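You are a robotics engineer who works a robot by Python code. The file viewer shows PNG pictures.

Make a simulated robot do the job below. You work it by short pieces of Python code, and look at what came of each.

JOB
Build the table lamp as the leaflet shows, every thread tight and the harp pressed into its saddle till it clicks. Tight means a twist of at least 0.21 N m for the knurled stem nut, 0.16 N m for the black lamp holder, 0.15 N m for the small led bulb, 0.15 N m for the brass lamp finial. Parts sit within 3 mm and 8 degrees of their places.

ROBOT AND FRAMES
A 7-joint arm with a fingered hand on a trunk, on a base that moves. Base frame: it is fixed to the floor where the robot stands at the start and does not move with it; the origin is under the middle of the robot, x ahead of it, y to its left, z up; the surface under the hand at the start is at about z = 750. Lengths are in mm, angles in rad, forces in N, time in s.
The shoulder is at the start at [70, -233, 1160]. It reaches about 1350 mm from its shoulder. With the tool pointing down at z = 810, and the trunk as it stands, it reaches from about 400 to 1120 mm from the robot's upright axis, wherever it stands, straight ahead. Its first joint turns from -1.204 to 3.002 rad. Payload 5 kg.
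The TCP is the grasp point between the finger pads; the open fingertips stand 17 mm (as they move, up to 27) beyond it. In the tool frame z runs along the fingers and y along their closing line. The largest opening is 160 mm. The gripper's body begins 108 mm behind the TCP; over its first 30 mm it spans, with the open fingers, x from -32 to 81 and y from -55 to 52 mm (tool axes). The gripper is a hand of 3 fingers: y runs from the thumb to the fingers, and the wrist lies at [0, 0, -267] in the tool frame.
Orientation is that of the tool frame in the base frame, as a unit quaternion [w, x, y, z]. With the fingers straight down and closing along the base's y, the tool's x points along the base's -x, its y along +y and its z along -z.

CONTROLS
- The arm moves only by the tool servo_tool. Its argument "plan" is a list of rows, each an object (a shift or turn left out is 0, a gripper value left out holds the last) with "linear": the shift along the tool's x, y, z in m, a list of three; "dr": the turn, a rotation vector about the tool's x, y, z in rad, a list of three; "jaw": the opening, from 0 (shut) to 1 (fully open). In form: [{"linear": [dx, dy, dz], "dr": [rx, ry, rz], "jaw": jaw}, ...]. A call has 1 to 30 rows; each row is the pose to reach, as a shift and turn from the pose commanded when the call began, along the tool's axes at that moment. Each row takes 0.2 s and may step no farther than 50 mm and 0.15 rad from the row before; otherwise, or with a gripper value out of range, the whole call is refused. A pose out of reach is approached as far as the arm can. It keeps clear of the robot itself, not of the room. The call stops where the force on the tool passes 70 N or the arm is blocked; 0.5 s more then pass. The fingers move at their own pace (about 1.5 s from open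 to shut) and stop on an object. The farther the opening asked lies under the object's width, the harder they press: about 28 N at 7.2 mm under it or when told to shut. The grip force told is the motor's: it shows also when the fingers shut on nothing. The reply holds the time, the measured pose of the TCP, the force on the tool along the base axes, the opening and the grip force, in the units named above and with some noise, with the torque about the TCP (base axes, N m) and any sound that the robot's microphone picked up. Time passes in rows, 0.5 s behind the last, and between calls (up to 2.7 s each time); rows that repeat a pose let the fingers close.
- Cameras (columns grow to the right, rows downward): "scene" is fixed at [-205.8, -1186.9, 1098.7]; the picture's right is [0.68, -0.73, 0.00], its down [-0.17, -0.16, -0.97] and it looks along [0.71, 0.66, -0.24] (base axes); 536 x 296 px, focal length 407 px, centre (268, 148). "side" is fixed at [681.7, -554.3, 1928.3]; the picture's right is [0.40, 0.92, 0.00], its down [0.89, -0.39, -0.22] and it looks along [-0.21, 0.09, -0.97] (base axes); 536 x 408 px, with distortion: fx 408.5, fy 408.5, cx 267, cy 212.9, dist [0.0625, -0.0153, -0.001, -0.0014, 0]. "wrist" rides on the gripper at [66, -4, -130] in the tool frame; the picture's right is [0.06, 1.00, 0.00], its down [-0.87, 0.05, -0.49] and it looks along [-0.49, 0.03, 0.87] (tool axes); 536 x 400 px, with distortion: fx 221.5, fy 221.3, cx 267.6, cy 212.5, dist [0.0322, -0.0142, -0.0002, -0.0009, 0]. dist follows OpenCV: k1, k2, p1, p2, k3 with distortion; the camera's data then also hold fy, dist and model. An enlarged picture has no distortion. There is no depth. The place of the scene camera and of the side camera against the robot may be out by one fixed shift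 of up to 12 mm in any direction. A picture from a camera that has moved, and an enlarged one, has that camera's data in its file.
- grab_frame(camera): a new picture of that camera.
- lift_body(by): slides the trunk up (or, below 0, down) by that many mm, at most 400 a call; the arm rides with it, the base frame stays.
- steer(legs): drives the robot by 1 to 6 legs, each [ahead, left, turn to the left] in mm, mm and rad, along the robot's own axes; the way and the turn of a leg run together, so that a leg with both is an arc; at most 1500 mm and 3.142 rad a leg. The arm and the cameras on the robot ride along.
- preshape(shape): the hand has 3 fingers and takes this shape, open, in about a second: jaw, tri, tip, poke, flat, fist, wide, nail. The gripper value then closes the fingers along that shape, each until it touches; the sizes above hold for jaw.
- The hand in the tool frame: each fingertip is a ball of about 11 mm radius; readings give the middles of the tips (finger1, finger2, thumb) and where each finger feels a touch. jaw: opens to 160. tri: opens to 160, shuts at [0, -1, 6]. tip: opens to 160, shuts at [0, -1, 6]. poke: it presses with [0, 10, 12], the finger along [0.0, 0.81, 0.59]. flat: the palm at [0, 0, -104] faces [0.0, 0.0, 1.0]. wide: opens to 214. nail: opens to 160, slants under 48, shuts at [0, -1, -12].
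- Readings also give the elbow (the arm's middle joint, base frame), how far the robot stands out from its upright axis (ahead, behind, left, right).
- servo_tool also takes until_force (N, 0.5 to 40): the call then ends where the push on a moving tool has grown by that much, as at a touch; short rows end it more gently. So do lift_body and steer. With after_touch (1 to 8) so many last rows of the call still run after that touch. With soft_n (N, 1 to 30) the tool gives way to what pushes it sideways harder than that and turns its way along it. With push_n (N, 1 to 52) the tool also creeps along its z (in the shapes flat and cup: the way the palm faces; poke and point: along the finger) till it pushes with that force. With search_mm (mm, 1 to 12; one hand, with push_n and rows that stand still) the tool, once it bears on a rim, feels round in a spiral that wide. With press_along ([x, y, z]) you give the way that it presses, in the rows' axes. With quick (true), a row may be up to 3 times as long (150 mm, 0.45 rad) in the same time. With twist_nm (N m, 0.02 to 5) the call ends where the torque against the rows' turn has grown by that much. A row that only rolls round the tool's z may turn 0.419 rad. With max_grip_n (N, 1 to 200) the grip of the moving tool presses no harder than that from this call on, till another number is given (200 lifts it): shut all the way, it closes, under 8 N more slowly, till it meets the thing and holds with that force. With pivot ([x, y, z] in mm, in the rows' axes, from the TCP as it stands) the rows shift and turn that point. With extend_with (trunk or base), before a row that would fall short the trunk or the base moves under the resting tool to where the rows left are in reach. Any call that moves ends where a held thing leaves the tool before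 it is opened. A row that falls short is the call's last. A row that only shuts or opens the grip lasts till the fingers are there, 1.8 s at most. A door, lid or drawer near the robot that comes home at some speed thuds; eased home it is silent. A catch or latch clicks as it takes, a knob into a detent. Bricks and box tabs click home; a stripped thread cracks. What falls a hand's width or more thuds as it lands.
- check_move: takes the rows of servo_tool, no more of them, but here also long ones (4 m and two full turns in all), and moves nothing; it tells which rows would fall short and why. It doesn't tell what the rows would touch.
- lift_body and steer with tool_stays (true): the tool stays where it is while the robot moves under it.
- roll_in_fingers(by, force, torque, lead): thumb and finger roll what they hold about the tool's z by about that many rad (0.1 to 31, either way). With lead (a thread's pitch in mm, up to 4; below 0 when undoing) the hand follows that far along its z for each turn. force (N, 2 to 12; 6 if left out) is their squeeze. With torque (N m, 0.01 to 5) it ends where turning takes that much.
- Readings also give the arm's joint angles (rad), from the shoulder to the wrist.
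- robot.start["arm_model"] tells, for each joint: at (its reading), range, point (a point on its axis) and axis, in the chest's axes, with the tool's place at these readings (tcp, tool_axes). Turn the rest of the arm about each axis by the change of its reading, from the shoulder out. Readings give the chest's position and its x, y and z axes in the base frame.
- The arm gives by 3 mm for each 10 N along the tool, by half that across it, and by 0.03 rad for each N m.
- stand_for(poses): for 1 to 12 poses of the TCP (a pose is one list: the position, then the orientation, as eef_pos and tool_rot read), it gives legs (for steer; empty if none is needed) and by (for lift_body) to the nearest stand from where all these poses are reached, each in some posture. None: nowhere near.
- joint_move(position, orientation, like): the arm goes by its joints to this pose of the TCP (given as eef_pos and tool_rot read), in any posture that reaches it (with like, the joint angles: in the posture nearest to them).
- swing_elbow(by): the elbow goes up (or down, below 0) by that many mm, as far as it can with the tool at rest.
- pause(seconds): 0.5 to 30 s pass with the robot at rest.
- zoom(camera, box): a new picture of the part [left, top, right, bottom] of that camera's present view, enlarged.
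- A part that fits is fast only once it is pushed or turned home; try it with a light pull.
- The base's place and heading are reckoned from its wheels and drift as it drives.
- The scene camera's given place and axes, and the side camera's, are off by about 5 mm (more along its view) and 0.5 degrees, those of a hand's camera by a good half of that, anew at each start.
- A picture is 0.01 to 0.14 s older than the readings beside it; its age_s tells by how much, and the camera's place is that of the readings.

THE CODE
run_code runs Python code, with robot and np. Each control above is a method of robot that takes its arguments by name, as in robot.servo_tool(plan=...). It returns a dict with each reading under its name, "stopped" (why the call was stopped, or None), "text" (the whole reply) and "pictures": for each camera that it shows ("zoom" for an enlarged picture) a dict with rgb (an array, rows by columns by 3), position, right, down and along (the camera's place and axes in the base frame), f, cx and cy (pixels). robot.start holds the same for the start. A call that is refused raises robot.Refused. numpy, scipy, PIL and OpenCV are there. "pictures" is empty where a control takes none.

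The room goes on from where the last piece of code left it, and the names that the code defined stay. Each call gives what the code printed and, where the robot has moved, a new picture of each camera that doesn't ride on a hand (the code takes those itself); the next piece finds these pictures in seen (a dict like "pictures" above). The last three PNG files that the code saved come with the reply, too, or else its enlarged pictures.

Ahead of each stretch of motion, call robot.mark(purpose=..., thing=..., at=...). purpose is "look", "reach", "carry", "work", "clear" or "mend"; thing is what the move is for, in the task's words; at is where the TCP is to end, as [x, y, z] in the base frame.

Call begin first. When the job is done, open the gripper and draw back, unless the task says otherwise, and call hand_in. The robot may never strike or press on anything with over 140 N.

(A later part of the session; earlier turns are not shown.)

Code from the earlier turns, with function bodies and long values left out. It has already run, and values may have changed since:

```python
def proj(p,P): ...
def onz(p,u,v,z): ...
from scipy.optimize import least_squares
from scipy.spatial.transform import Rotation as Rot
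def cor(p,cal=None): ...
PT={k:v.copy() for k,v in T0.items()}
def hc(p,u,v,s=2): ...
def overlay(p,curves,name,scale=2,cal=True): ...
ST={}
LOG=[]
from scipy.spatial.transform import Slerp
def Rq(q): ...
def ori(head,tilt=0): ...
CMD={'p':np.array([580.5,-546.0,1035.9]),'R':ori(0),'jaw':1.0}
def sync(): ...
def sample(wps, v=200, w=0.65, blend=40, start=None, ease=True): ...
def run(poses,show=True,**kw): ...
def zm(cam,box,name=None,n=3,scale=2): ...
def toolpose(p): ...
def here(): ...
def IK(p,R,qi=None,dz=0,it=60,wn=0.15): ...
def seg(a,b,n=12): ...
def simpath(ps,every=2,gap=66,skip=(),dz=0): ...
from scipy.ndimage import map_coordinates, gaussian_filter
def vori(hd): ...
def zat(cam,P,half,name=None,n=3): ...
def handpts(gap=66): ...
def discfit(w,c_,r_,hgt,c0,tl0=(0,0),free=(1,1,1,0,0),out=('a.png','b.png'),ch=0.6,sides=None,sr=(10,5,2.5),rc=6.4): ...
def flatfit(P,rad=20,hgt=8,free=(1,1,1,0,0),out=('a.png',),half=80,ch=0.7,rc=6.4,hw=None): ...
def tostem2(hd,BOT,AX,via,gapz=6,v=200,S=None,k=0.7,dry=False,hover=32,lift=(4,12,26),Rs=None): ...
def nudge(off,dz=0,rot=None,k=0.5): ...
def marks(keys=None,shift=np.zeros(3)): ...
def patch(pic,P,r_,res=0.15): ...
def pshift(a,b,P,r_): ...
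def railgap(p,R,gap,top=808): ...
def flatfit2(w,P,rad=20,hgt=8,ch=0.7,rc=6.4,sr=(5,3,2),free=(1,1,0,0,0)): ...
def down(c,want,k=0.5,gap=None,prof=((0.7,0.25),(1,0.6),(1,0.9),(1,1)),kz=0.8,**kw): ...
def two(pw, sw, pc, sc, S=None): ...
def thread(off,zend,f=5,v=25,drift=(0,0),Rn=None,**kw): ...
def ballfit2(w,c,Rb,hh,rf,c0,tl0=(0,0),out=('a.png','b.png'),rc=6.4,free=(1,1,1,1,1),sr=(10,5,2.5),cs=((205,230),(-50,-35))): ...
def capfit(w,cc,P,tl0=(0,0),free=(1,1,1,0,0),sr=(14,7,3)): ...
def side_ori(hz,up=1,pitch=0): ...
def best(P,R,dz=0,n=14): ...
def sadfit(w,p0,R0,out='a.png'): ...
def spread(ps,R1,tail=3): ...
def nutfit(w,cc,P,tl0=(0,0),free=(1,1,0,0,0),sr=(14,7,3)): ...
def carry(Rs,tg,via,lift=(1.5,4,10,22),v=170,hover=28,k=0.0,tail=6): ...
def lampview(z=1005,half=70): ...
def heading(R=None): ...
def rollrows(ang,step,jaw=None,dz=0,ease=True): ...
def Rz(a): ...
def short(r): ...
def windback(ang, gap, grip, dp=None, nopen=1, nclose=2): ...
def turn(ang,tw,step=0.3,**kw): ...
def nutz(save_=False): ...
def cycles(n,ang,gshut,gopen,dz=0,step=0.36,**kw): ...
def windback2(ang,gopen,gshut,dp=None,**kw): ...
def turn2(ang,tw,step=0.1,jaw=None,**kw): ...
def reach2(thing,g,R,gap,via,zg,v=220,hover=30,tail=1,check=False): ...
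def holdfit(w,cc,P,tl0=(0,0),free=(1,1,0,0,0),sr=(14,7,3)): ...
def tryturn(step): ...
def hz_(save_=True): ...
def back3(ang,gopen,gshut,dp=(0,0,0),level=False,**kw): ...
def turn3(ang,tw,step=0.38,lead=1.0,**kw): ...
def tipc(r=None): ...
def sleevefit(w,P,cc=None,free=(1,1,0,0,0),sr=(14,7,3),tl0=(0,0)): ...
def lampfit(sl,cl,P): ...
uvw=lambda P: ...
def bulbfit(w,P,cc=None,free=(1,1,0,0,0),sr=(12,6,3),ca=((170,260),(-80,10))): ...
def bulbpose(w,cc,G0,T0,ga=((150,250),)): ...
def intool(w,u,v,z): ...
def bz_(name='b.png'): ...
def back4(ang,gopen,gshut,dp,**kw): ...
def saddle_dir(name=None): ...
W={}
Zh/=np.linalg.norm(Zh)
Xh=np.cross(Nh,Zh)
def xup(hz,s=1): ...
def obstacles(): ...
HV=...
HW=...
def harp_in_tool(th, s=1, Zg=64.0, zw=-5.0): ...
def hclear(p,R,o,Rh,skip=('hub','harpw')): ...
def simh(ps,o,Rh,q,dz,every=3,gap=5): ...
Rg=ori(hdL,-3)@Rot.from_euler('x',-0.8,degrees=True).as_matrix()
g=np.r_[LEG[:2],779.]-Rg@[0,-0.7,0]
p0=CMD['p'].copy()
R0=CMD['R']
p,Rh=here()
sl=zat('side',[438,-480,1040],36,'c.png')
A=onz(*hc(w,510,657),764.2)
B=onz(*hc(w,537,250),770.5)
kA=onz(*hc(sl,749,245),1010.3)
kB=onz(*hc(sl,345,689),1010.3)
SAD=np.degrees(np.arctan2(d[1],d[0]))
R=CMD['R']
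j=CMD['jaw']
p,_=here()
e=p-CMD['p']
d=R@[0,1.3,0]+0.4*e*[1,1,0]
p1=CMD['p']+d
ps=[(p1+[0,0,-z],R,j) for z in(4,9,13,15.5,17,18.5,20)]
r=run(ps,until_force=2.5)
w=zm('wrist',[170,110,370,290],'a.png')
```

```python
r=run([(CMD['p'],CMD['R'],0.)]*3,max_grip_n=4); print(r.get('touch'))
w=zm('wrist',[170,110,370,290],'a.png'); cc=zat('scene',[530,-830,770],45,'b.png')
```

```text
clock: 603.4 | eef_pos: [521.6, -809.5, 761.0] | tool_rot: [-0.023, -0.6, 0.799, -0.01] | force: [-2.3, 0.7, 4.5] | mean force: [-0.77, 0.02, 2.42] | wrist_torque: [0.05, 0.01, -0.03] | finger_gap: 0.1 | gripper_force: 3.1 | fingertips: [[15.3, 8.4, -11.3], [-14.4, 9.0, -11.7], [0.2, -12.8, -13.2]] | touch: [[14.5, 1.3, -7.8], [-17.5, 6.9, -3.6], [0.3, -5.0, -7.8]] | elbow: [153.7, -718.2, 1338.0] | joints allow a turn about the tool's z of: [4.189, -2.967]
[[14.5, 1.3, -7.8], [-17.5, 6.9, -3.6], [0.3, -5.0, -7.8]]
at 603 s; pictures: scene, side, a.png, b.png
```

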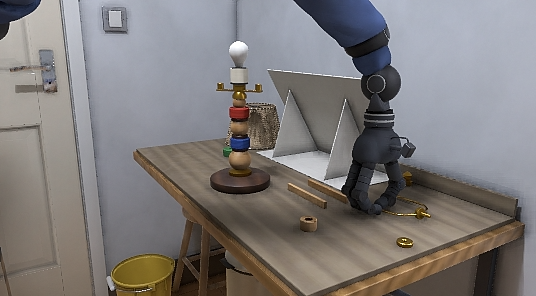

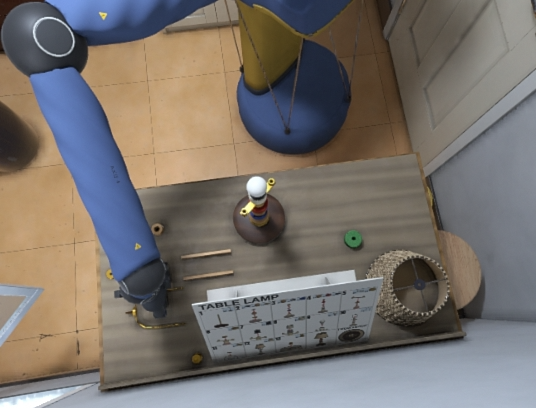

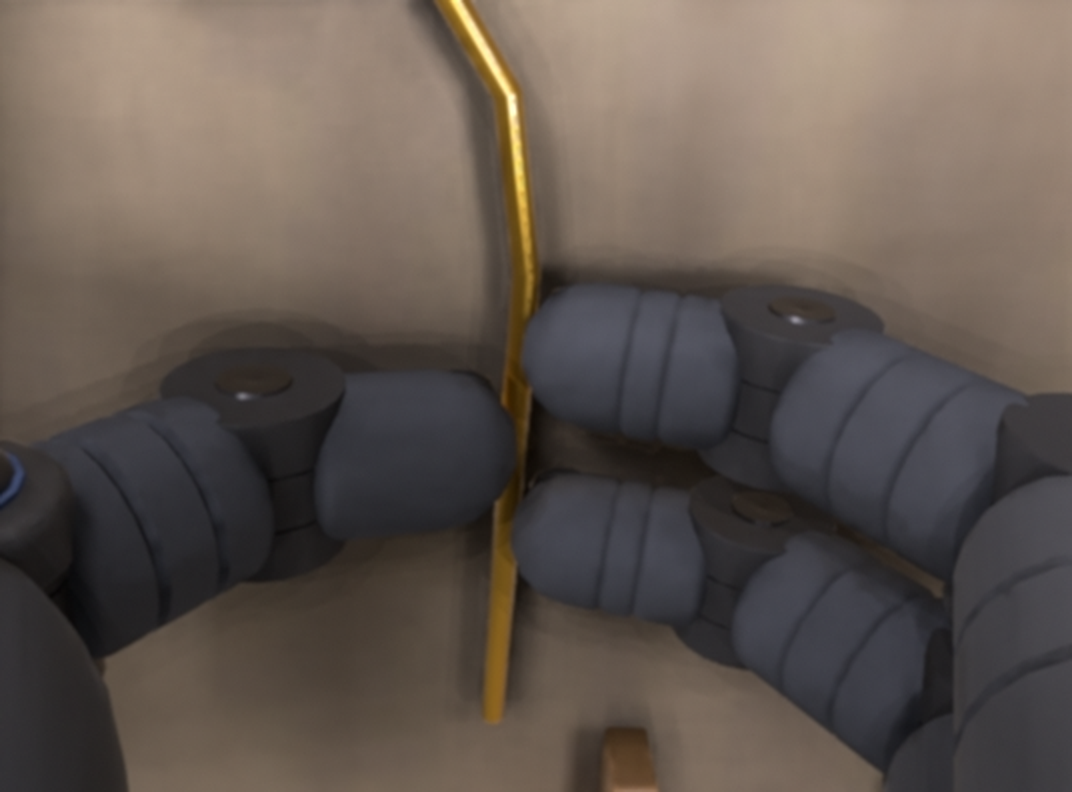

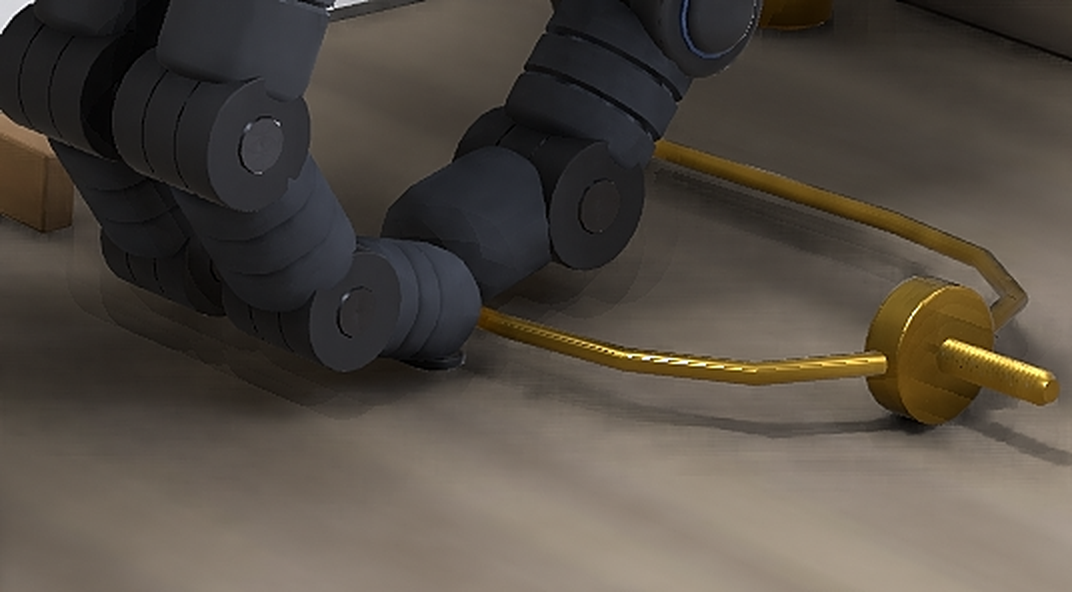

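```python
robot.mark(purpose='carry',thing='harp',at=[460.,-520.,1064.])
PA=CMD['p'].copy(); RA=CMD['R']; XH=(W['l2']-W['l1']); XH[2]=0; XH/=np.linalg.norm(XH)
def arcp(deg): a=np.radians(deg); return PA+XH*96*(1-np.cos(a))+[0,0,96*np.sin(a)+min(1,deg/3)*2.5]
r=run([(arcp(a),RA,0.) for a in(1,3,6,10,14,18,22)]); print(r.get('touch'))
w=robot.grab_frame(camera='wrist')['pictures']['wrist']; w=zm('wrist',[90,40,410,280],'a.png'); cc=zat('scene',[555,-835,785],55,'b.png')
```

```text
clock: 605.3 | eef_pos: [528.0, -811.0, 799.4] | tool_rot: [-0.023, -0.6, 0.799, -0.01] | force: [-0.1, -0.2, 0.5] | wrist_torque: [0.04, -0.03, -0.01] | finger_gap: 0.1 | gripper_force: 4.3 | fingertips: [[14.8, 7.6, -11.8], [-15.4, 6.9, -12.6], [-0.6, -11.6, -13.1]] | touch: [[14.0, 0.3, -1.8], [-15.7, -1.0, -7.0], [5.9, -3.7, -3.8]] | elbow: [148.3, -711.7, 1357.5] | joints allow a turn about the tool's z of: [4.189, -2.967]
[[14.0, 0.3, -1.8], [-15.7, -1.0, -7.0], [5.9, -3.7, -3.8]]
at 605 s; pictures: scene, side, a.png, b.png
```

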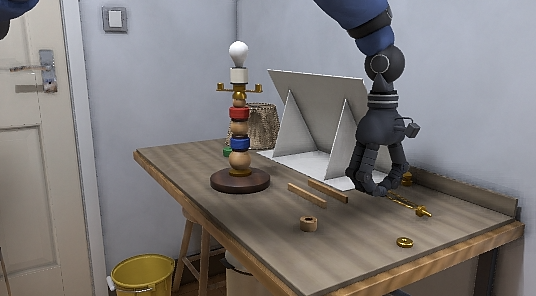

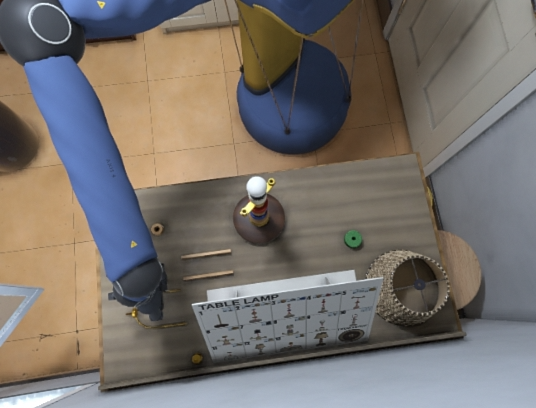

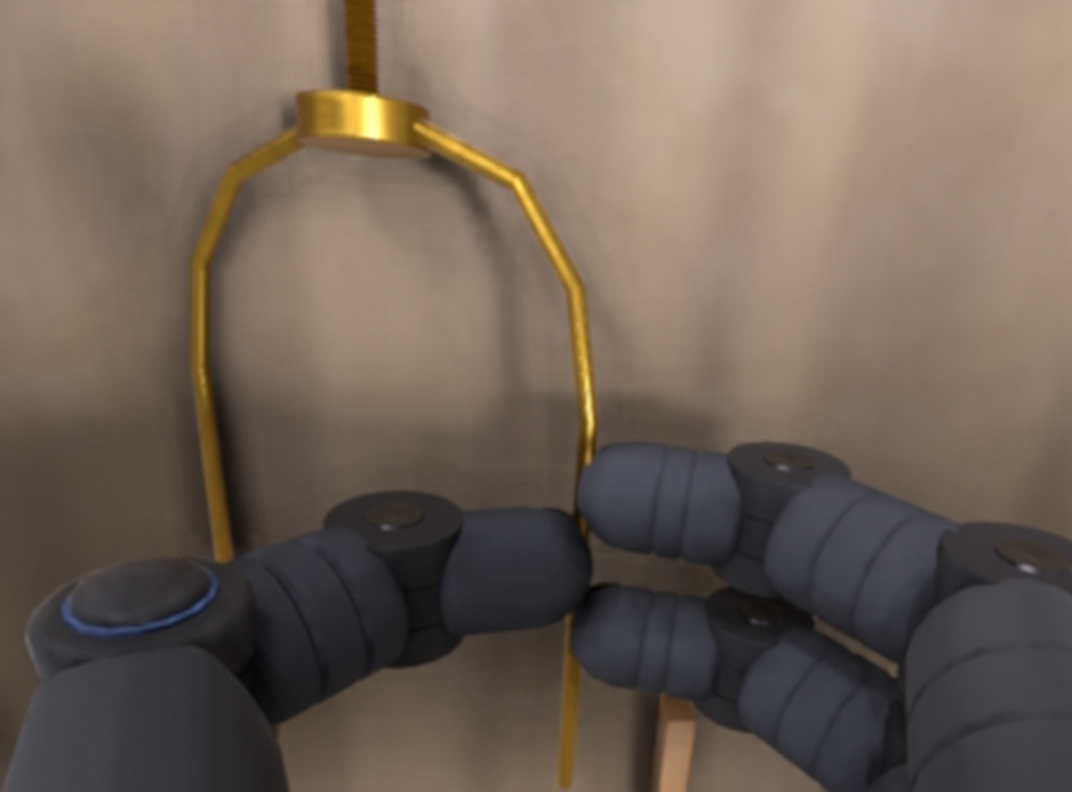

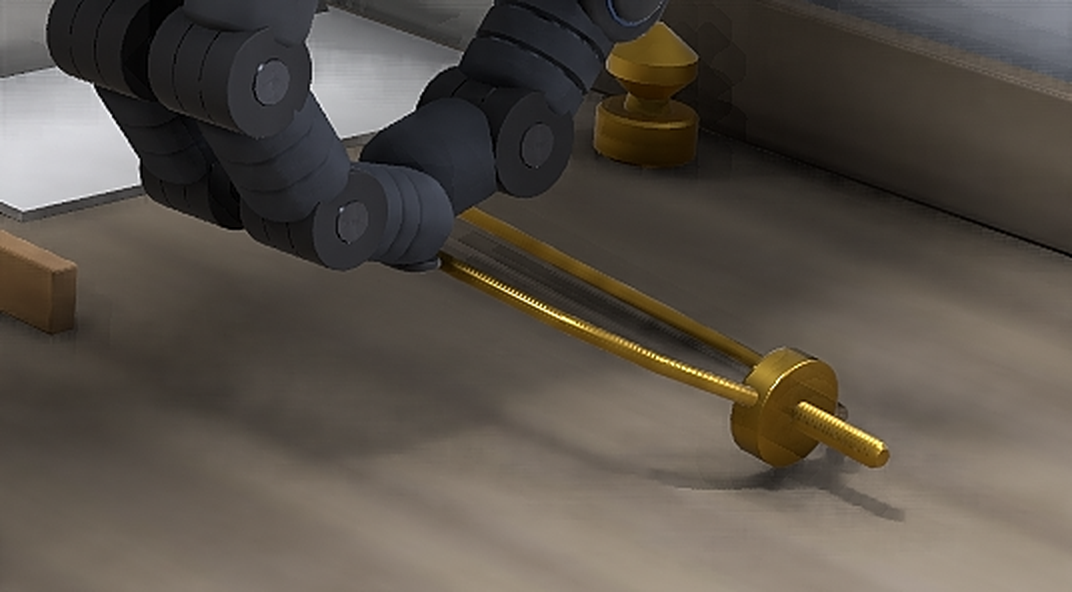

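```python
HP={'l1':(-48,0,0),'a1':(-48,0,84.3),'b1':(-44.4,0,108.1),'c1':(-31.6,0,125.2),'c2':(31.6,0,125.2),'b2':(44.4,0,108.1),'a2':(48,0,84.3),'l2':(48,0,0),'tip':(0,0,158)}
def harpfit(pics,o0,R0,sr=(14,7,4),out=('a.png','b.png','c.png'),shift=True,skip=None):
    # fits the wire's centre line (yellow ridge) in each picture; the later cameras may be shifted sideways a little
    segs=[seg(np.array([a[0],0,a[1]]),np.array([b[0],0,b[1]]),max(5,int(np.hypot(*(a-b))/3)))[1:-1] for i,(a,b) in enumerate(zip(HV[:-1],HV[1:])) if i!=4]+[seg(np.array([0,0,143.]),np.array([0,0,156.]),5)]
    Pm=np.concatenate(segs); Tm=np.concatenate([np.tile((s[-1]-s[0])/np.linalg.norm(s[-1]-s[0]),(len(s),1)) for s in segs])
    Y=[]
    for pic in pics:
        im=pic['rgb'].astype(float); Y.append(gaussian_filter((im[...,:2].mean(2)-im[...,2])/(im[...,:2].mean(2)+12),0.6))
    x=np.zeros(6+3*(len(pics)-1))
    def pose(x): return o0+x[:3],Rot.from_rotvec(x[3:6]).as_matrix()@R0
    def world(x,k,P):
        o,R=pose(x); return P@R.T+o+(x[3+3*k:6+3*k] if k else 0)
    for s in sr:
        D=[]
        for k,pic in enumerate(pics):
            q=cor(pic); uv=proj(q,world(x,k,Pm)); t=proj(q,world(x,k,Pm+Tm))-uv; nn=np.stack([-t[:,1],t[:,0]],1); nn/=np.linalg.norm(nn,axis=1)[:,None]
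            wpx=q['f']*4/np.linalg.norm(world(x,k,Pm)-q['position'],axis=1); H_,W_=Y[k].shape
            for i in range(len(Pm)):
                if not(4<uv[i,0]<W_-4 and 4<uv[i,1]<H_-4): continue
                ss=np.arange(-s-wpx[i],s+wpx[i],0.25); Q=uv[i]+ss[:,None]*nn[i]; v=map_coordinates(Y[k],[Q[:,1],Q[:,0]],order=1,mode='nearest')
                if v.max()<0.42: continue
                m=v>(v.max()+np.percentile(v,15))/2; a=b=v.argmax()
                while a>0 and m[a-1]: a-=1
                while b<len(v)-1 and m[b+1]: b+=1
                wd=(b-a)*0.25
                if a==0 or b==len(v)-1 or not(0.6*wpx[i]<wd<1.7*wpx[i]): continue
                D.append((k,i,uv[i]+nn[i]*(ss[a]+ss[b])/2,nn[i],4/wpx[i]))
        def res(x):
            r=[]
            for k,pic in enumerate(pics):
                E=[d for d in D if d[0]==k]
                if E: r.append(((proj(cor(pic),world(x,k,Pm[[d[1] for d in E]]))-np.array([d[2] for d in E]))*np.array([d[3] for d in E])).sum(1)*np.array([d[4] for d in E]))
            return np.concatenate(r+[x[6:]*(0.15 if shift else 5)])
        so=least_squares(res,x,loss='cauchy',f_scale=0.3,x_scale=np.r_[1,1,1,.01,.01,.01,np.ones(len(x)-6)]); x=so.x
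    for k,(pic,nm) in enumerate(zip(pics,out)): overlay(pic,[world(x,k,HW)],nm)
    print('n',[sum(d[0]==k for d in D) for k in range(len(pics))],'res',np.median(np.abs(so.fun)).round(2),'shift',x[6:].round(1))
    return pose(x)+(x[6:],)
def harpinfo(w,o,Rh):
    p,R=toolpose(w); ot=R.T@(o-p); Rt=R.T@Rh; A=ot+Rt@[-48,0,0]; d=Rt[:,2]
    print('tip in tool',A.round(1),'wire at x=-15,0,15:',[(A+d*(x-A[0])/d[0])[1:].round(1) for x in(-15,0,15)],'theta',round(np.degrees(np.arctan2(Rt[2,0],abs(Rt[1,0]))),1)); return ot,Rt
p,R=toolpose(w)
obs=[(hc(w,565,787),'l1'),(hc(w,590,428),'a1'),(hc(w,577,290),'b1'),(hc(w,517,180),'c1'),(hc(w,233,173),'c2'),(hc(w,202,262),'b2'),(hc(w,200,370),'a2'),(hc(cc,882,457),'tip')]
ot,Rt=harp_in_tool(np.radians(20)); o0=p+R@ot; R0=R@Rt
def pnp(obs,o0,R0):
    f=lambda x:np.concatenate([proj(q,o0+x[:3]+Rot.from_rotvec(x[3:]).as_matrix()@R0@np.array(HP[k],float))[0]-[u_,v_] for (q,u_,v_),k in obs])
    so=least_squares(f,np.zeros(6)); print('pnp',np.abs(so.fun).max().round(1)); return o0+so.x[:3],Rot.from_rotvec(so.x[3:]).as_matrix()@R0
o,Rh=pnp(obs,o0,R0); o,Rh,sh=harpfit([w,cc],o,Rh,sr=(6,3)); ot,Rt=harpinfo(w,o,Rh)
print({k:(o+Rh@np.array(v,float)).round(1) for k,v in HP.items()}, o+Rh@[0,0,133])
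```

```text
pnp 2.4
n [64, 51] res 0.05 shift [-0.7  0.5 -1.1]
tip in tool [-57.6  -2.7 -11. ] wire at x=-15,0,15: [array([-2.7, -5.2]), array([-2.7, -3.2]), array([-2.7, -1.1])] theta 21.0
{'l1': array([ 545.6, -755.1,  808. ]), 'a1': array([ 521.8, -835.7,  800.8]), 'b1': array([ 518.3, -859.2,  797.4]), 'c1': array([ 525. , -878.5,  791.2]), 'c2': array([ 581.8, -893.3,  767.7]), 'b2': array([ 598.2, -879.9,  764.5]), 'a2': array([ 608.1, -858. ,  765.2]), 'l2': array([ 631.9, -777.5,  772.4]), 'tip': array([ 544.1, -917.2,  776.6])} [ 551.19580703 -893.34968275  778.78803608]
at 605 s; pictures: a.png, b.png
```

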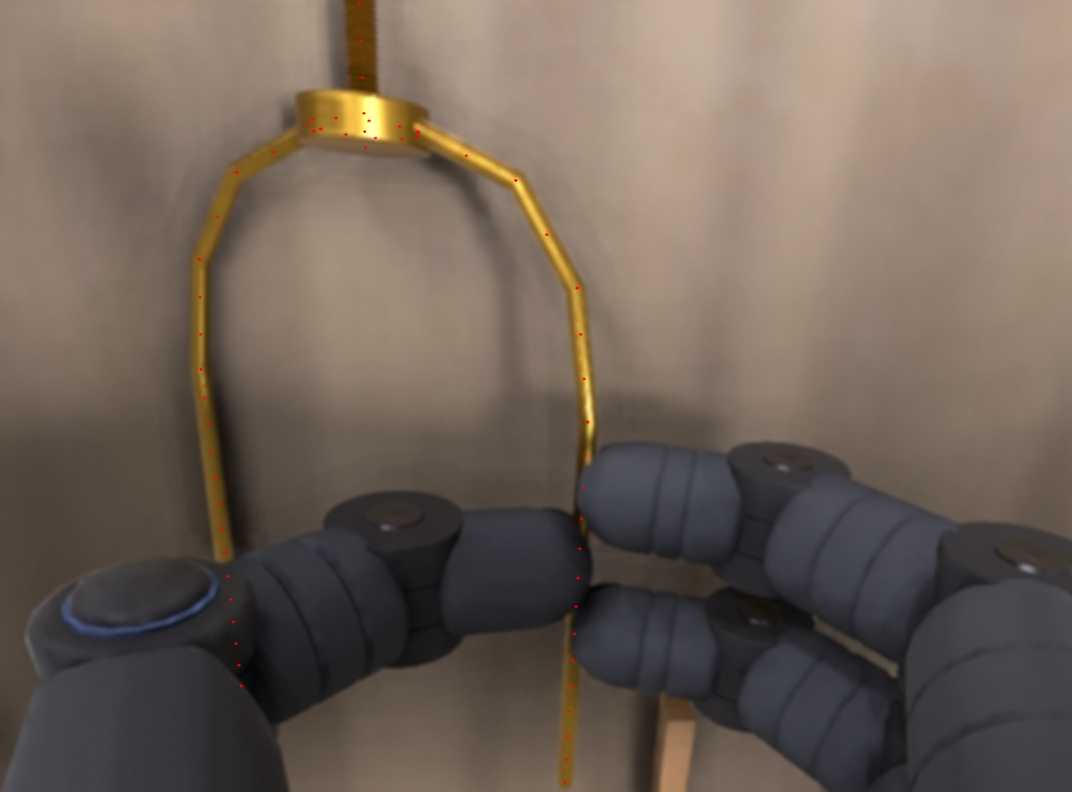

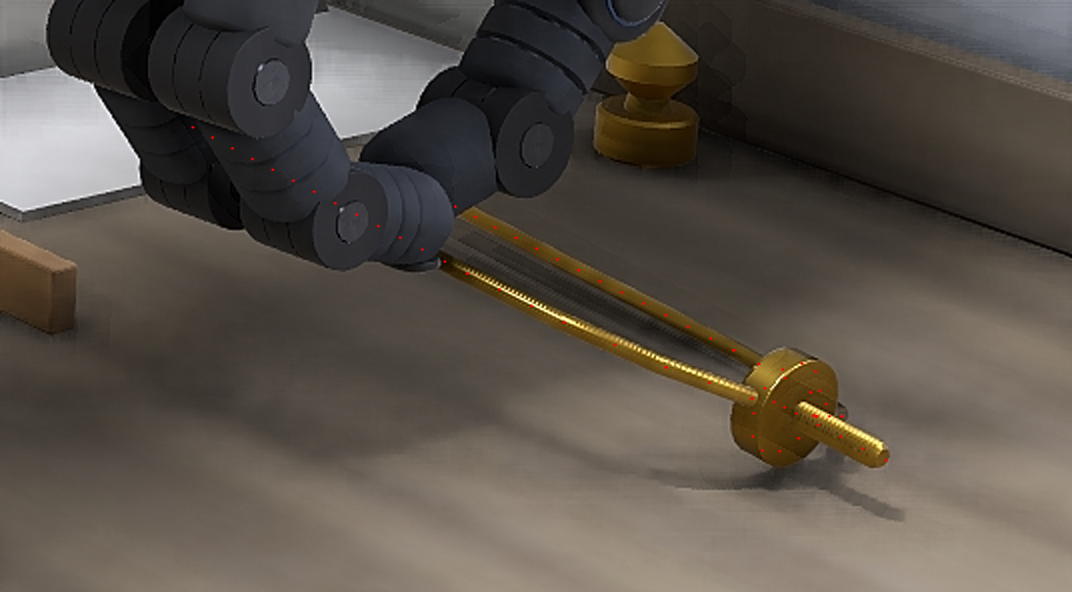

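```python
seen_=set()
for l in LOG:
    if 'fingertips' not in l: continue
    T=np.array(l['fingertips']); R=Rq(l['tool_rot']); p=np.array(l['eef_pos']); zc=(T@R.T+p)[:,2]-762.3
    key=(l['shape'],round(l['finger_gap']/6))
    if (zc.min()<15 and l['shape']!='nail') or (key not in seen_ and l['finger_gap']>45):
        seen_.add(key); print(l['clock'],l['shape'],l['finger_gap'],'g',l['gripper_force'],'Fz',l['force'][2],'tips y,z',T[:,1:].tolist(),'h',zc.round(1),'tilt',round(np.degrees(np.arccos(-R[2,2]))),l.get('touch'))
for hz,s in((25.6,1),(25.6,-1)):
    for dz in(0,100,200,300):
        b=best(np.r_[PT['stem1'][:2],1100]-8*xup(hz,s)[:,2],xup(hz,s),dz,n=10); print(hz,s,dz,[(a[0],int(a[1]),a[2].tolist(),a[3].tolist()) for a in b[:2]])
```

```text
0.9 nail 160.0 g 0.0 Fz 0.1 tips y,z [[90.1, 6.6], [89.9, 7.0], [-92.5, 5.2]] h [266.8 266.4 267.8] tilt 0 None
9.4 nail 71.1 g 0.0 Fz 0.1 tips y,z [[44.2, 6.0], [44.0, 5.2], [-44.6, 4.3]] h [126.1 136.9 133.3] tilt 20 None
10.3 jaw 159.1 g 0.0 Fz -0.3 tips y,z [[89.4, 6.5], [89.8, 5.9], [-90.7, 4.9]] h [124.8 135.6 131.2] tilt 20 None
13.2 jaw 65.7 g 0.0 Fz -0.1 tips y,z [[43.3, 5.5], [42.9, 6.2], [-45.1, 4.7]] h [47.1 60.2 47.1] tilt 28 None
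17.6 jaw 42.0 g 1.5 Fz 4.9 tips y,z [[33.9, 5.9], [31.7, 6.0], [-30.0, 3.6]] h [13.1 26.1 17.3] tilt 27 [[16.6, 27.5, 12.0], None, [4.0, -26.4, 11.9]]
24.1 jaw 65.9 g 0.0 Fz 0.4 tips y,z [[44.6, 7.1], [42.6, 5.7], [-45.3, 4.3]] h [11.7 13.2 14. ] tilt 0 [[19.3, 44.2, 19.1], None, None]
25.8 jaw 50.8 g 5.3 Fz 5.3 tips y,z [[35.6, 5.5], [34.8, 6.0], [-34.8, 3.0]] h [12.4 12.  14.7] tilt 0 [[12.8, 28.9, 11.2], [-12.9, 28.2, 11.5], [-0.9, -27.7, 9.7]]
28.3 jaw 59.4 g 0.1 Fz -0.3 tips y,z [[39.3, 7.1], [40.6, 6.5], [-40.3, 5.5]] h [47.7 48.3 49.3] tilt 0 None
31.9 nail 55.7 g 0.1 Fz 0.1 tips y,z [[39.0, -6.3], [39.1, -5.8], [-40.3, -6.4]] h [61.  60.4 61.2] tilt 0 None
33.3 nail 48.0 g 0.1 Fz 0.6 tips y,z [[34.2, -12.1], [34.5, -11.0], [-35.8, -12.9]] h [66.8 65.6 67.7] tilt 0 None
54.9 jaw 67.3 g 0.0 Fz 0.3 tips y,z [[44.6, 5.6], [43.7, 6.1], [-46.3, 4.7]] h [40.7 12.3 13.7] tilt 68 None
56.9 jaw 46.1 g 11.4 Fz 5.9 tips y,z [[27.3, 4.8], [38.1, 6.6], [-34.0, 4.4]] h [38.5 12.5 14.1] tilt 68 [None, [-16.1, 33.2, 12.1], [-7.4, -26.5, 7.6]]
60.9 jaw 46.6 g 6.6 Fz 4.8 tips y,z [[30.2, 6.0], [39.3, 6.9], [-34.8, 4.9]] h [36.1 10.1 10.2] tilt 70 [None, [-15.9, 30.7, 9.2], [-5.4, -27.9, 9.3]]
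75.2 jaw 158.8 g 0.2 Fz -0.6 tips y,z [[90.7, 5.4], [91.0, 6.3], [-91.7, 4.8]] h [107.5 106.2 108.3] tilt 1 None
76.1 nail 158.8 g 0.1 Fz -0.1 tips y,z [[90.7, 5.4], [91.0, 6.3], [-91.7, 4.8]] h [105.  103.8 106.2] tilt 1 None
106.6 nail 60.5 g 0.0 Fz -0.1 tips y,z [[39.7, -2.9], [39.8, -2.4], [-41.6, -4.2]] h [73.5 73.  73.3] tilt 1 None
25.6 1 0 [(np.float64(0.04), 7, [-0.6, 0.5, 1.6, 2.4, -1.0, 0.1, 3.0], [-169.0, -612.0, 774.0])]
25.6 1 100 [(np.float64(0.13), 4, [1.0, 2.3, -2.0, 2.4, 0.8, 0.2, 2.9], [-143.0, -748.0, 1431.0]), (np.float64(0.13), 7, [0.9, 2.3, -2.0, 2.4, 1.0, 0.2, 2.9], [-97.0, -744.0, 1462.0])]
25.6 1 200 [(np.float64(0.23), 4, [-0.5, 0.2, 1.4, 2.3, -1.1, 0.2, 2.5], [-199.0, -447.0, 868.0]), (np.float64(0.23), 4, [-0.5, 0.2, 1.4, 2.3, -1.1, 0.2, 2.5], [-198.0, -447.0, 867.0])]
25.6 1 300 [(np.float64(0.35), 4, [-0.7, 0.2, 1.1, 2.2, -0.7, 0.3, 2.3], [-287.0, -479.0, 1023.0]), (np.float64(0.03), 5, [0.8, 1.8, -2.3, 2.1, 1.4, 0.1, 2.7], [108.0, -762.0, 1509.0])]
25.6 -1 0 [(np.float64(0.08), 4, [-0.6, 0.5, 1.6, 2.4, -1.0, 0.1, -0.2], [-143.0, -600.0, 755.0]), (np.float64(0.08), 4, [0.6, 2.4, -1.8, 2.4, 1.1, 0.1, -0.1], [-72.0, -678.0, 1487.0])]
25.6 -1 100 [(np.float64(0.14), 4, [-0.5, 0.3, 1.5, 2.4, -1.1, 0.1, -0.4], [-169.0, -516.0, 796.0]), (np.float64(0.14), 4, [-0.5, 0.3, 1.4, 2.4, -1.0, 0.2, -0.4], [-185.0, -526.0, 808.0])]
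25.6 -1 200 [(np.float64(0.23), 4, [-0.6, 0.2, 1.3, 2.3, -0.9, 0.2, -0.7], [-253.0, -494.0, 914.0]), (np.float64(0.23), 4, [-0.5, 0.2, 1.4, 2.3, -1.0, 0.2, -0.7], [-205.0, -452.0, 872.0])]
25.6 -1 300 [(np.float64(0.36), 4, [-0.6, 0.1, 1.2, 2.2, -0.9, 0.3, -0.9], [-268.0, -451.0, 997.0]), (np.float64(0.36), 4, [-0.5, 0.1, 1.3, 2.1, -1.1, 0.2, -0.9], [-219.0, -399.0, 955.0])]
at 605 s; pictures: none, as the robot has not moved
```

```python
def harpD(s,Zg=91.,zw=10.):
    Z=np.array([s,0,0.]); X=np.array([0,-s,0.]); return np.array([0,-1.,zw])-Zg*Z,np.stack([X,np.cross(Z,X),Z],1)
hzD=SAD+90; dD=np.array([np.cos(np.radians(hzD)),np.sin(np.radians(hzD)),0]); KM=(kA+kB)/2
def Dpath(s,hd0,yaw,dz,P0):
    o,Rh=harpD(s); R0=ori(hd0,0); Rf=xup(hzD,s); Pf=np.r_[KM[:2],1018.]-Rf@o
    ax=np.cross([0,0,1.],np.array([-0.28,-0.96,0])); ax/=np.linalg.norm(ax)
    f=lambda a,b:Rot.from_rotvec([0,0,np.radians(yaw*a)]).as_matrix()@Rot.from_rotvec(-ax*np.pi/2*b).as_matrix()@R0
    return o,Rh,R0,[([510,-810,1040.],f(0.3,0.05)),([440,-720,1110],f(0.62,0.35)),([385,-590,1150],f(0.9,0.8)),(Pf-65*dD+[0,0,35],Rf),(Pf,Rf)]
for s,hd0,yaw,q7 in((1,74,hzD+106,-0.97),(1,74,hzD+106-360,-0.97),(-1,-106,hzD+106,2.2)):
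  for dz in(100,220):
    print('s',s,'yaw',round(yaw),'dz',dz); P0=np.array([560,-850,775.+dz]); o,Rh,R0,wp=Dpath(s,hd0,yaw,dz,P0)
    q,e,_=IK(P0,R0,np.r_[ST['joint angles'][:6],q7],dz=dz)
    ps=sample(wp,start=(P0,R0,0),v=150,w=0.68); simh(ps,o,Rh,q,dz,6,gap=97)
```

```text
s 1 yaw 132 dz 100
0 [ 555. -846.  890.] e0 m0.56 j5 [ 0.1  2.  -0.9  1.3 -0.9  0.5 -1.2] [ 186. -702. 1445.] [(97, 'leaflet'), (101, 'wall')] [(66, 'leaflet'), (101, 'wrail')]
6 [ 504. -802. 1044.] e0 m0.29 j2 [ 0.2  2.3 -0.9  1.7 -0.8  0.5 -1.7] [ 103. -649. 1596.] [(62, 'leaflet'), (158, 'strut0.2')] [(84, 'leaflet'), (163, 'strut0.2')]
12 [ 440. -718. 1109.] e0 m0.11 j2 [ 0.8  2.5 -1.1  2.2 -0.7 -0.  -2.3] [-128. -684. 1569.] [(129, 'globe'), (149, 'sock')] [(136, 'sock'), (147, 'stem')]
18 [ 393. -609. 1144.] e80 m0.00 j2 [ 1.7  2.6 -1.4  2.4 -0.7 -0.  -3. ] [-306. -714. 1193.] [(68, 'globe'), (105, 'stem')] [(77, 'globe'), (92, 'stem')]
24 [ 420. -489. 1115.] e153 m0.00 j7 [ 0.8  2.3 -2.   2.4  1.   0.2 -3. ] [-102. -734. 1485.] [(31, 'globe'), (59, 'stem')] [(14, 'sock'), (25, 'globe')]
25 [ 431. -484. 1109.] e153 m0.00 j7 [ 0.7  2.2 -1.9  2.4  1.1  0.1 -3. ] [ -37. -729. 1502.] [(28, 'globe'), (53, 'stem')] [(5, 'sock'), (23, 'globe')]
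s 1 yaw 132 dz 220
0 [ 555. -846. 1000.] e0 m0.57 j5 [ 0.1  1.9 -0.9  1.3 -0.9  0.5 -1.2] [ 187. -704. 1559.] [(102, 'wall'), (133, 'leaflet')] [(52, 'leaflet'), (128, 'strut0.2')]
6 [ 495. -790. 1055.] e0 m0.37 j2 [ 0.2  2.2 -1.   1.8 -0.6  0.3 -1.7] [ 120. -671. 1678.] [(65, 'leaflet'), (160, 'strut0.2')] [(90, 'leaflet'), (162, 'sock')]
12 [ 433. -702. 1115.] e0 m0.15 j2 [ 0.6  2.4 -1.4  2.2 -0.3 -0.2 -2.4] [ -69. -676. 1710.] [(117, 'globe'), (140, 'stem')] [(131, 'sock'), (139, 'globe')]
18 [ 387. -589. 1147.] e113 m0.00 j7 [ 0.5  2.3 -2.   2.4  1.1 -0.  -3. ] [ -12. -696. 1680.] [(64, 'globe'), (103, 'stem')] [(68, 'globe'), (82, 'stem')]
24 [ 431. -484. 1109.] e198 m0.00 j7 [ 0.4  1.9 -2.   2.3  1.4  0.1 -3. ] [ 105. -746. 1523.] [(28, 'globe'), (53, 'stem')] [(5, 'sock'), (23, 'globe')]
s 1 yaw -228 dz 100
0 [ 557. -848.  885.] e0 m0.53 j5 [ 0.1  1.9 -0.8  1.3 -0.9  0.5 -1. ] [ 187. -706. 1434.] [(98, 'leaflet'), (99, 'wall')] [(67, 'leaflet'), (99, 'wrail')]
6 [ 523. -821.  996.] e0 m0.38 j5 [ 0.2  2.1 -0.8  1.4 -1.1  0.6 -0.3] [ 151. -688. 1508.] [(93, 'leaflet'), (166, 'wall')] [(46, 'leaflet'), (118, 'strut0.2')]
12 [ 485. -778. 1065.] e0 m0.32 j5 [ 0.   2.2 -0.8  1.4 -1.1  0.9  0.4] [ 173. -642. 1566.] [(85, 'leaflet'), (169, 'strut0.2')] [(58, 'leaflet'), (151, 'strut0.2')]
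18 [ 443. -724. 1106.] e0 m0.33 j2 [ 0.1  2.2 -0.9  1.4 -1.1  1.3  1.1] [ 152. -639. 1584.] [(111, 'leaflet'), (177, 'sock')] [(109, 'leaflet'), (171, 'globe')]
24 [ 409. -646. 1133.] e0 m0.31 j2 [ 1.2  2.3 -1.3  1.7 -1.   1.1  2. ] [-124. -764. 1384.] [(141, 'globe'), (158, 'stem')] [(123, 'globe'), (154, 'stem')]
30 [ 379. -553. 1147.] e74 m0.00 j2 [ 2.2  2.6 -1.5  2.2 -0.9  0.5  2.8] [-242. -685. 1009.] [(78, 'globe'), (113, 'stem')] [(70, 'globe'), (79, 'stem')]
35 [ 431. -484. 1109.] e0 m0.00 j2 [ 1.7  2.6 -2.   2.4  0.1  0.2  2.8] [-307. -715. 1203.] [(28, 'globe'), (53, 'stem')] [(5, 'sock'), (23, 'globe')]
s 1 yaw -228 dz 220
0 [ 557. -848.  998.] e0 m0.53 j5 [ 0.1  1.9 -0.8  1.3 -0.9  0.5 -1. ] [ 188. -707. 1549.] [(99, 'wall'), (136, 'leaflet')] [(63, 'leaflet'), (137, 'strut0.2')]
6 [ 523. -821. 1028.] e0 m0.43 j5 [ 0.2  2.  -0.9  1.4 -1.   0.5 -0.2] [ 162. -709. 1573.] [(95, 'leaflet'), (166, 'wall')] [(39, 'leaflet'), (124, 'strut0.2')]
12 [ 485. -778. 1065.] e0 m0.34 j5 [ 0.1  2.  -0.8  1.4 -1.1  0.7  0.5] [ 178. -689. 1603.] [(85, 'leaflet'), (169, 'strut0.2')] [(58, 'leaflet'), (151, 'strut0.2')]
18 [ 443. -724. 1106.] e0 m0.39 j5 [ 0.2  2.1 -1.   1.5 -1.1  1.1  1.2] [ 150. -692. 1623.] [(111, 'leaflet'), (177, 'sock')] [(109, 'leaflet'), (171, 'globe')]
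24 [ 409. -646. 1133.] e0 m0.35 j2 [ 1.3  2.2 -1.6  1.7 -0.8  1.   2. ] [-110. -772. 1474.] [(141, 'globe'), (158, 'stem')] [(123, 'globe'), (154, 'stem')]
30 [ 379. -553. 1147.] e63 m0.00 j2 [ 1.7  2.6 -1.9  2.2 -0.2  0.6  2.7] [-306. -712. 1298.] [(78, 'globe'), (113, 'stem')] [(70, 'globe'), (79, 'stem')]
35 [ 431. -484. 1109.] e0 m0.23 j4 [ 1.5  2.3 -2.3  2.3  0.6  0.2  2.7] [-198. -762. 1390.] [(28, 'globe'), (53, 'stem')] [(5, 'sock'), (23, 'globe')]
s -1 yaw 132 dz 100
0 [ 555. -846.  890.] e0 m0.54 j5 [ 0.1  1.9 -0.9  1.3 -0.9  0.5  2. ] [ 183. -705. 1440.] [(65, 'leaflet'), (109, 'wall')] [(67, 'leaflet'), (101, 'wrail')]
6 [ 504. -802. 1044.] e0 m0.30 j2 [ 0.2  2.3 -0.9  1.7 -0.8  0.5  1.5] [  99. -654. 1591.] [(60, 'leaflet'), (155, 'strut0.2')] [(86, 'leaflet'), (165, 'strut0.2')]
12 [ 440. -718. 1109.] e0 m0.12 j2 [ 0.8  2.4 -1.1  2.2 -0.8 -0.   0.9] [-130. -689. 1561.] [(129, 'globe'), (143, 'sock')] [(137, 'sock'), (149, 'stem')]
18 [ 393. -609. 1144.] e75 m0.00 j2 [ 1.8  2.6 -1.4  2.4 -0.7 -0.   0.1] [-300. -711. 1155.] [(66, 'globe'), (98, 'stem')] [(78, 'globe'), (93, 'stem')]
24 [ 419. -488. 1115.] e106 m0.00 j2 [ 1.9  2.6 -1.9  2.4 -0.2  0.2 -0.3] [-283. -702. 1091.] [(31, 'globe'), (59, 'stem')] [(14, 'sock'), (25, 'globe')]
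25 [ 430. -482. 1109.] e20 m0.00 j2 [ 1.7  2.6 -2.   2.4  0.   0.2 -0.3] [-305. -711. 1171.] [(28, 'globe'), (53, 'stem')] [(5, 'sock'), (23, 'globe')]
s -1 yaw 132 dz 220
0 [ 555. -846. 1000.] e0 m0.55 j5 [ 0.1  1.9 -0.9  1.3 -0.9  0.5  2. ] [ 185. -706. 1555.] [(110, 'wall'), (115, 'leaflet')] [(52, 'leaflet'), (128, 'strut0.2')]
6 [ 495. -790. 1055.] e0 m0.38 j2 [ 0.2  2.2 -1.   1.8 -0.7  0.3  1.5] [ 115. -676. 1672.] [(67, 'leaflet'), (159, 'strut0.2')] [(92, 'leaflet'), (163, 'sock')]
12 [ 433. -702. 1115.] e0 m0.16 j2 [ 0.6  2.4 -1.4  2.2 -0.3 -0.2  0.8] [ -78. -683. 1699.] [(116, 'globe'), (135, 'stem')] [(133, 'sock'), (141, 'globe')]
18 [ 386. -588. 1147.] e0 m0.11 j2 [ 1.   2.5 -2.   2.4  0.6  0.  -0.2] [-200. -714. 1600.] [(61, 'globe'), (95, 'stem')] [(69, 'globe'), (83, 'stem')]
24 [ 430. -482. 1109.] e0 m0.24 j4 [ 1.1  2.1 -2.3  2.3  1.   0.2 -0.4] [ -67. -775. 1477.] [(28, 'globe'), (53, 'stem')] [(5, 'sock'), (23, 'globe')]
at 605 s; pictures: none, as the robot has not moved
```

```python
robot.mark(purpose='mend',thing='harp',at=[556.,-851.,781.])
ps=[(arcp(a),RA,0.) for a in(18,13,8.5,5,2.8,2.2)]
r=run(ps,until_force=4); print(r.get('touch'))
p1=CMD['p'].copy(); R1=CMD['R']
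r=run([(p1,R1,18/160),(p1+[0,0,6],R1,24/160),(p1+[0,0,22],R1,34/160)])
hs=zat('side',[565,-835,770],44); cc=zat('scene',[555,-835,775],55); w=zm('wrist',[90,40,410,280])
o0=(W['l1']+W['l2'])/2; R0_=np.stack([Xh,np.cross(Zh,Xh),Zh],1)
o,Rh,sh=harpfit([w,cc,hs],o0,R0_,sr=(14,7,3)); print(o.round(1),Rh.round(3),np.degrees(np.arctan2(Rh[1,2],Rh[0,2])))
```

```text
clock: 607.1 | eef_pos: [520.4, -809.7, 766.0] | tool_rot: [-0.024, -0.6, 0.8, -0.011] | force: [-0.2, 0.7, -0.4] | wrist_torque: [-0.04, 0.02, -0.01] | finger_gap: 0.1 | gripper_force: 3.6 | fingertips: [[14.8, 7.6, -11.8], [-15.2, 8.5, -11.6], [0.4, -10.7, -14.1]] | touch: [[14.0, -0.5, -5.6], [-18.3, 0.3, -2.9], [-2.9, -2.6, -4.6]] | elbow: [150.8, -714.7, 1342.5] | joints allow a turn about the tool's z of: [4.189, -2.967]
[[14.0, -0.5, -5.6], [-18.3, 0.3, -2.9], [-2.9, -2.6, -4.6]]
clock: 609.3 | eef_pos: [518.2, -808.6, 789.2] | tool_rot: [-0.023, -0.6, 0.799, -0.01] | force: [0.0, 0.5, 0.3] | wrist_torque: [0.01, -0.01, 0.04] | finger_gap: 31.2 | gripper_force: 0.1 | fingertips: [[14.4, 26.5, -10.8], [-14.7, 27.4, -12.6], [0.3, -29.3, -14.1]] | elbow: [147.8, -708.3, 1360.8] | joints allow a turn about the tool's z of: [4.189, -2.967]
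n [72, 75, 67] res 0.05 shift [-0.2  1.2  1.  -1.9 -0.4 -0.9]
[ 583.1 -763.5  762.4] [[ 0.971  0.016 -0.237]
 [-0.237  0.075 -0.969]
 [ 0.002  0.997  0.076]] -103.72579764929576
at 609 s; pictures: scene, side, a.png, b.png, c.png
```

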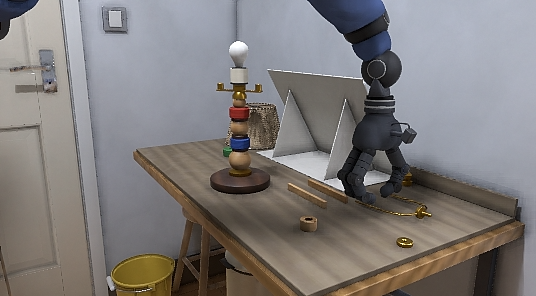

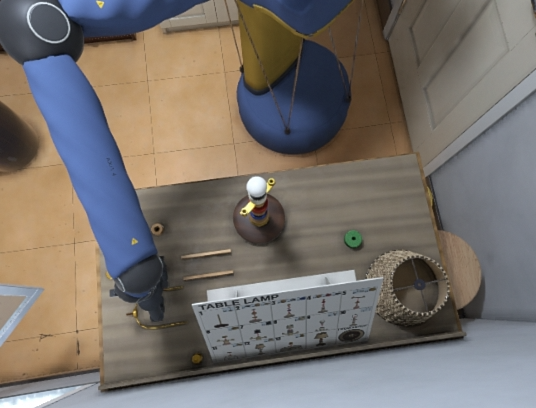

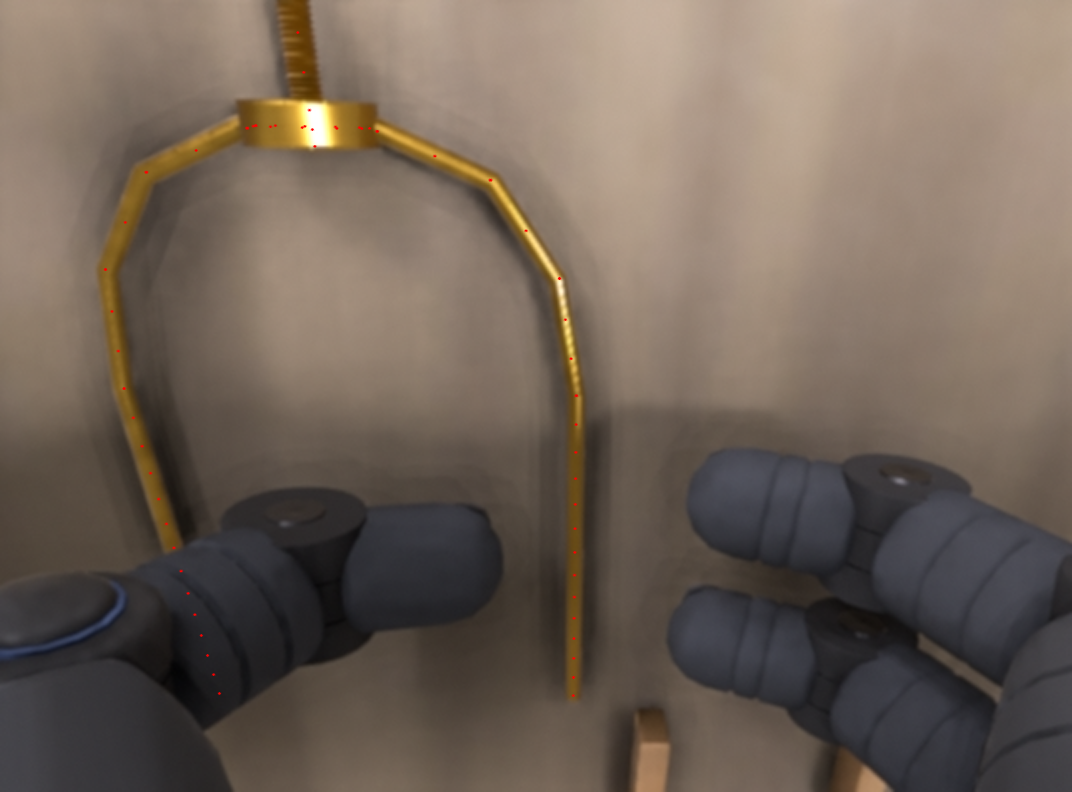

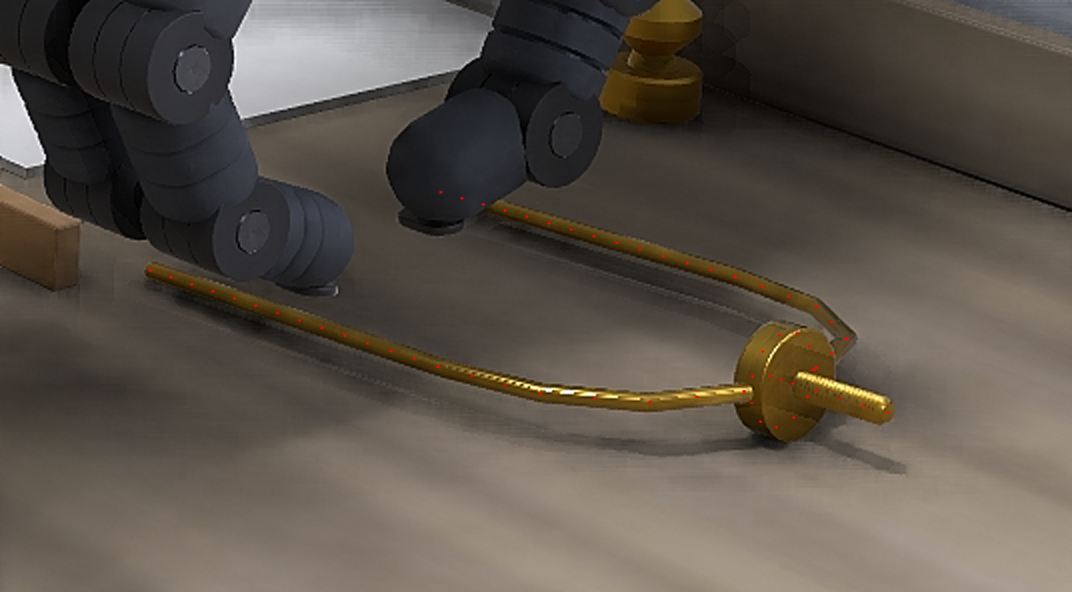

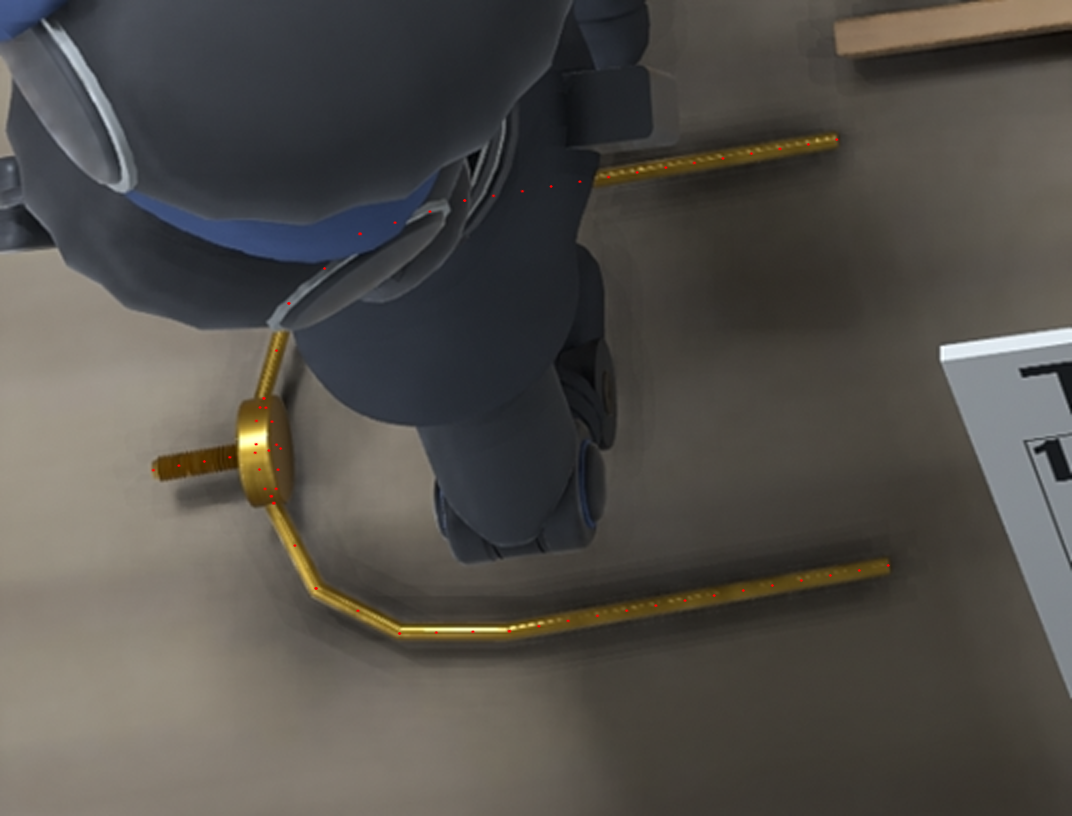

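```python
HC=o+Rh@[0,0,91]+[-0.5,0.3,0]; hdH=np.degrees(np.arctan2(Rh[1,2],Rh[0,2])); Rg=vori(hdH); g=np.r_[HC[:2],806.]-Rg@[0,-1.0,0]; print(g)
p0=CMD['p'].copy(); R0=CMD['R']; h0=heading()
P1=np.r_[p0[:2]+(g-p0)[:2]*0.55,832.]; R1=ori(h0-23,0)
ps=[(p0+(P1-p0)*a+[0,0,b],Slerp([0,1],Rot.from_matrix([R0,R1]))(u_).as_matrix(),j_/160) for a,b,u_,j_ in((0.2,10,1/3,40),(0.6,10,2/3,56),(1,0,1,72))]
n=7; P2=np.r_[g[:2],824.]; rest=(h0-23-hdH)-8
ps+=[(P1+(P2-P1)*i/n,ori(h0-23-rest*i/n,0),min(116,72+14*i)/160) for i in range(1,n+1)]
ps+=[(g+[0,0,9],Slerp([0,1],Rot.from_matrix([ps[-1][1],Rg]))(0.8).as_matrix(),116/160),(g,Rg,116/160),(g,Rg,116/160)]
simpath(ps,2,skip=('hub','harpw'))
r=run(ps); print((here()[0]-g).round(1))
cc=zat('scene',[560,-850,785],55); w=zm('wrist',[130,110,410,320]); o,Rh,sh=harpfit([w,cc],o,Rh,sr=(14,7,3)); p,R=toolpose(w); print((R.T@(o+Rh@[0,0,91]-p)).round(1),(R.T@Rh).round(3))
```

```text
[ 562.04404424 -851.60072358  806.01396218]
0 [ 523. -815.  806.] e0 m0.46 j5 [ 0.3  2.  -0.9  1.5 -1.   0.4 -0.9] [ 149. -715. 1354.] [(43, 'table'), (55, 'wrail'), (91, 'leaflet')]
2 [ 542. -833.  832.] e0 m0.42 j5 [ 0.3  2.  -0.9  1.4 -1.   0.5 -0.7] [ 154. -713. 1353.] [(52, 'table'), (61, 'wrail'), (99, 'leaflet')]
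4 [ 548. -838.  830.] e0 m0.35 j5 [ 0.3  1.9 -0.9  1.4 -1.1  0.5 -0.1] [ 153. -722. 1331.] [(49, 'table'), (52, 'wrail'), (95, 'leaflet')]
6 [ 554. -844.  827.] e0 m0.30 j5 [ 0.3  1.9 -0.9  1.3 -1.2  0.4  0.6] [ 156. -725. 1317.] [(47, 'table'), (71, 'wrail'), (76, 'leaflet')]
8 [ 559. -849.  825.] e0 m0.27 j5 [ 0.3  1.9 -0.8  1.3 -1.2  0.4  1.3] [ 161. -726. 1306.] [(45, 'table'), (83, 'finial'), (87, 'leaflet')]
10 [ 562. -852.  815.] e0 m0.31 j5 [ 0.3  1.9 -0.9  1.3 -1.2  0.4  1.8] [ 162. -726. 1305.] [(34, 'table'), (78, 'rail'), (80, 'leaflet')]
12 [ 562. -852.  806.] e0 m0.37 j5 [ 0.3  1.9 -0.9  1.3 -1.1  0.4  1.9] [ 167. -722. 1312.] [(25, 'table'), (76, 'rail'), (81, 'leaflet')]
Traceback (most recent call last):
  File "code247", line 9, in <module>
    r=run(ps); print((here()[0]-g).round(1))
  File "code12", line 51, in run
    r=upd(robot.servo_tool(plan=torows(ch,usej),**kw),show)
          ~~~~~~~~~~~~~~~~^^^^^^^^^^^^^^^^^^^^^^^^^^^
Refused: row 4 steps farther than a row can; nothing moved
at 609 s; pictures: scene, side
```

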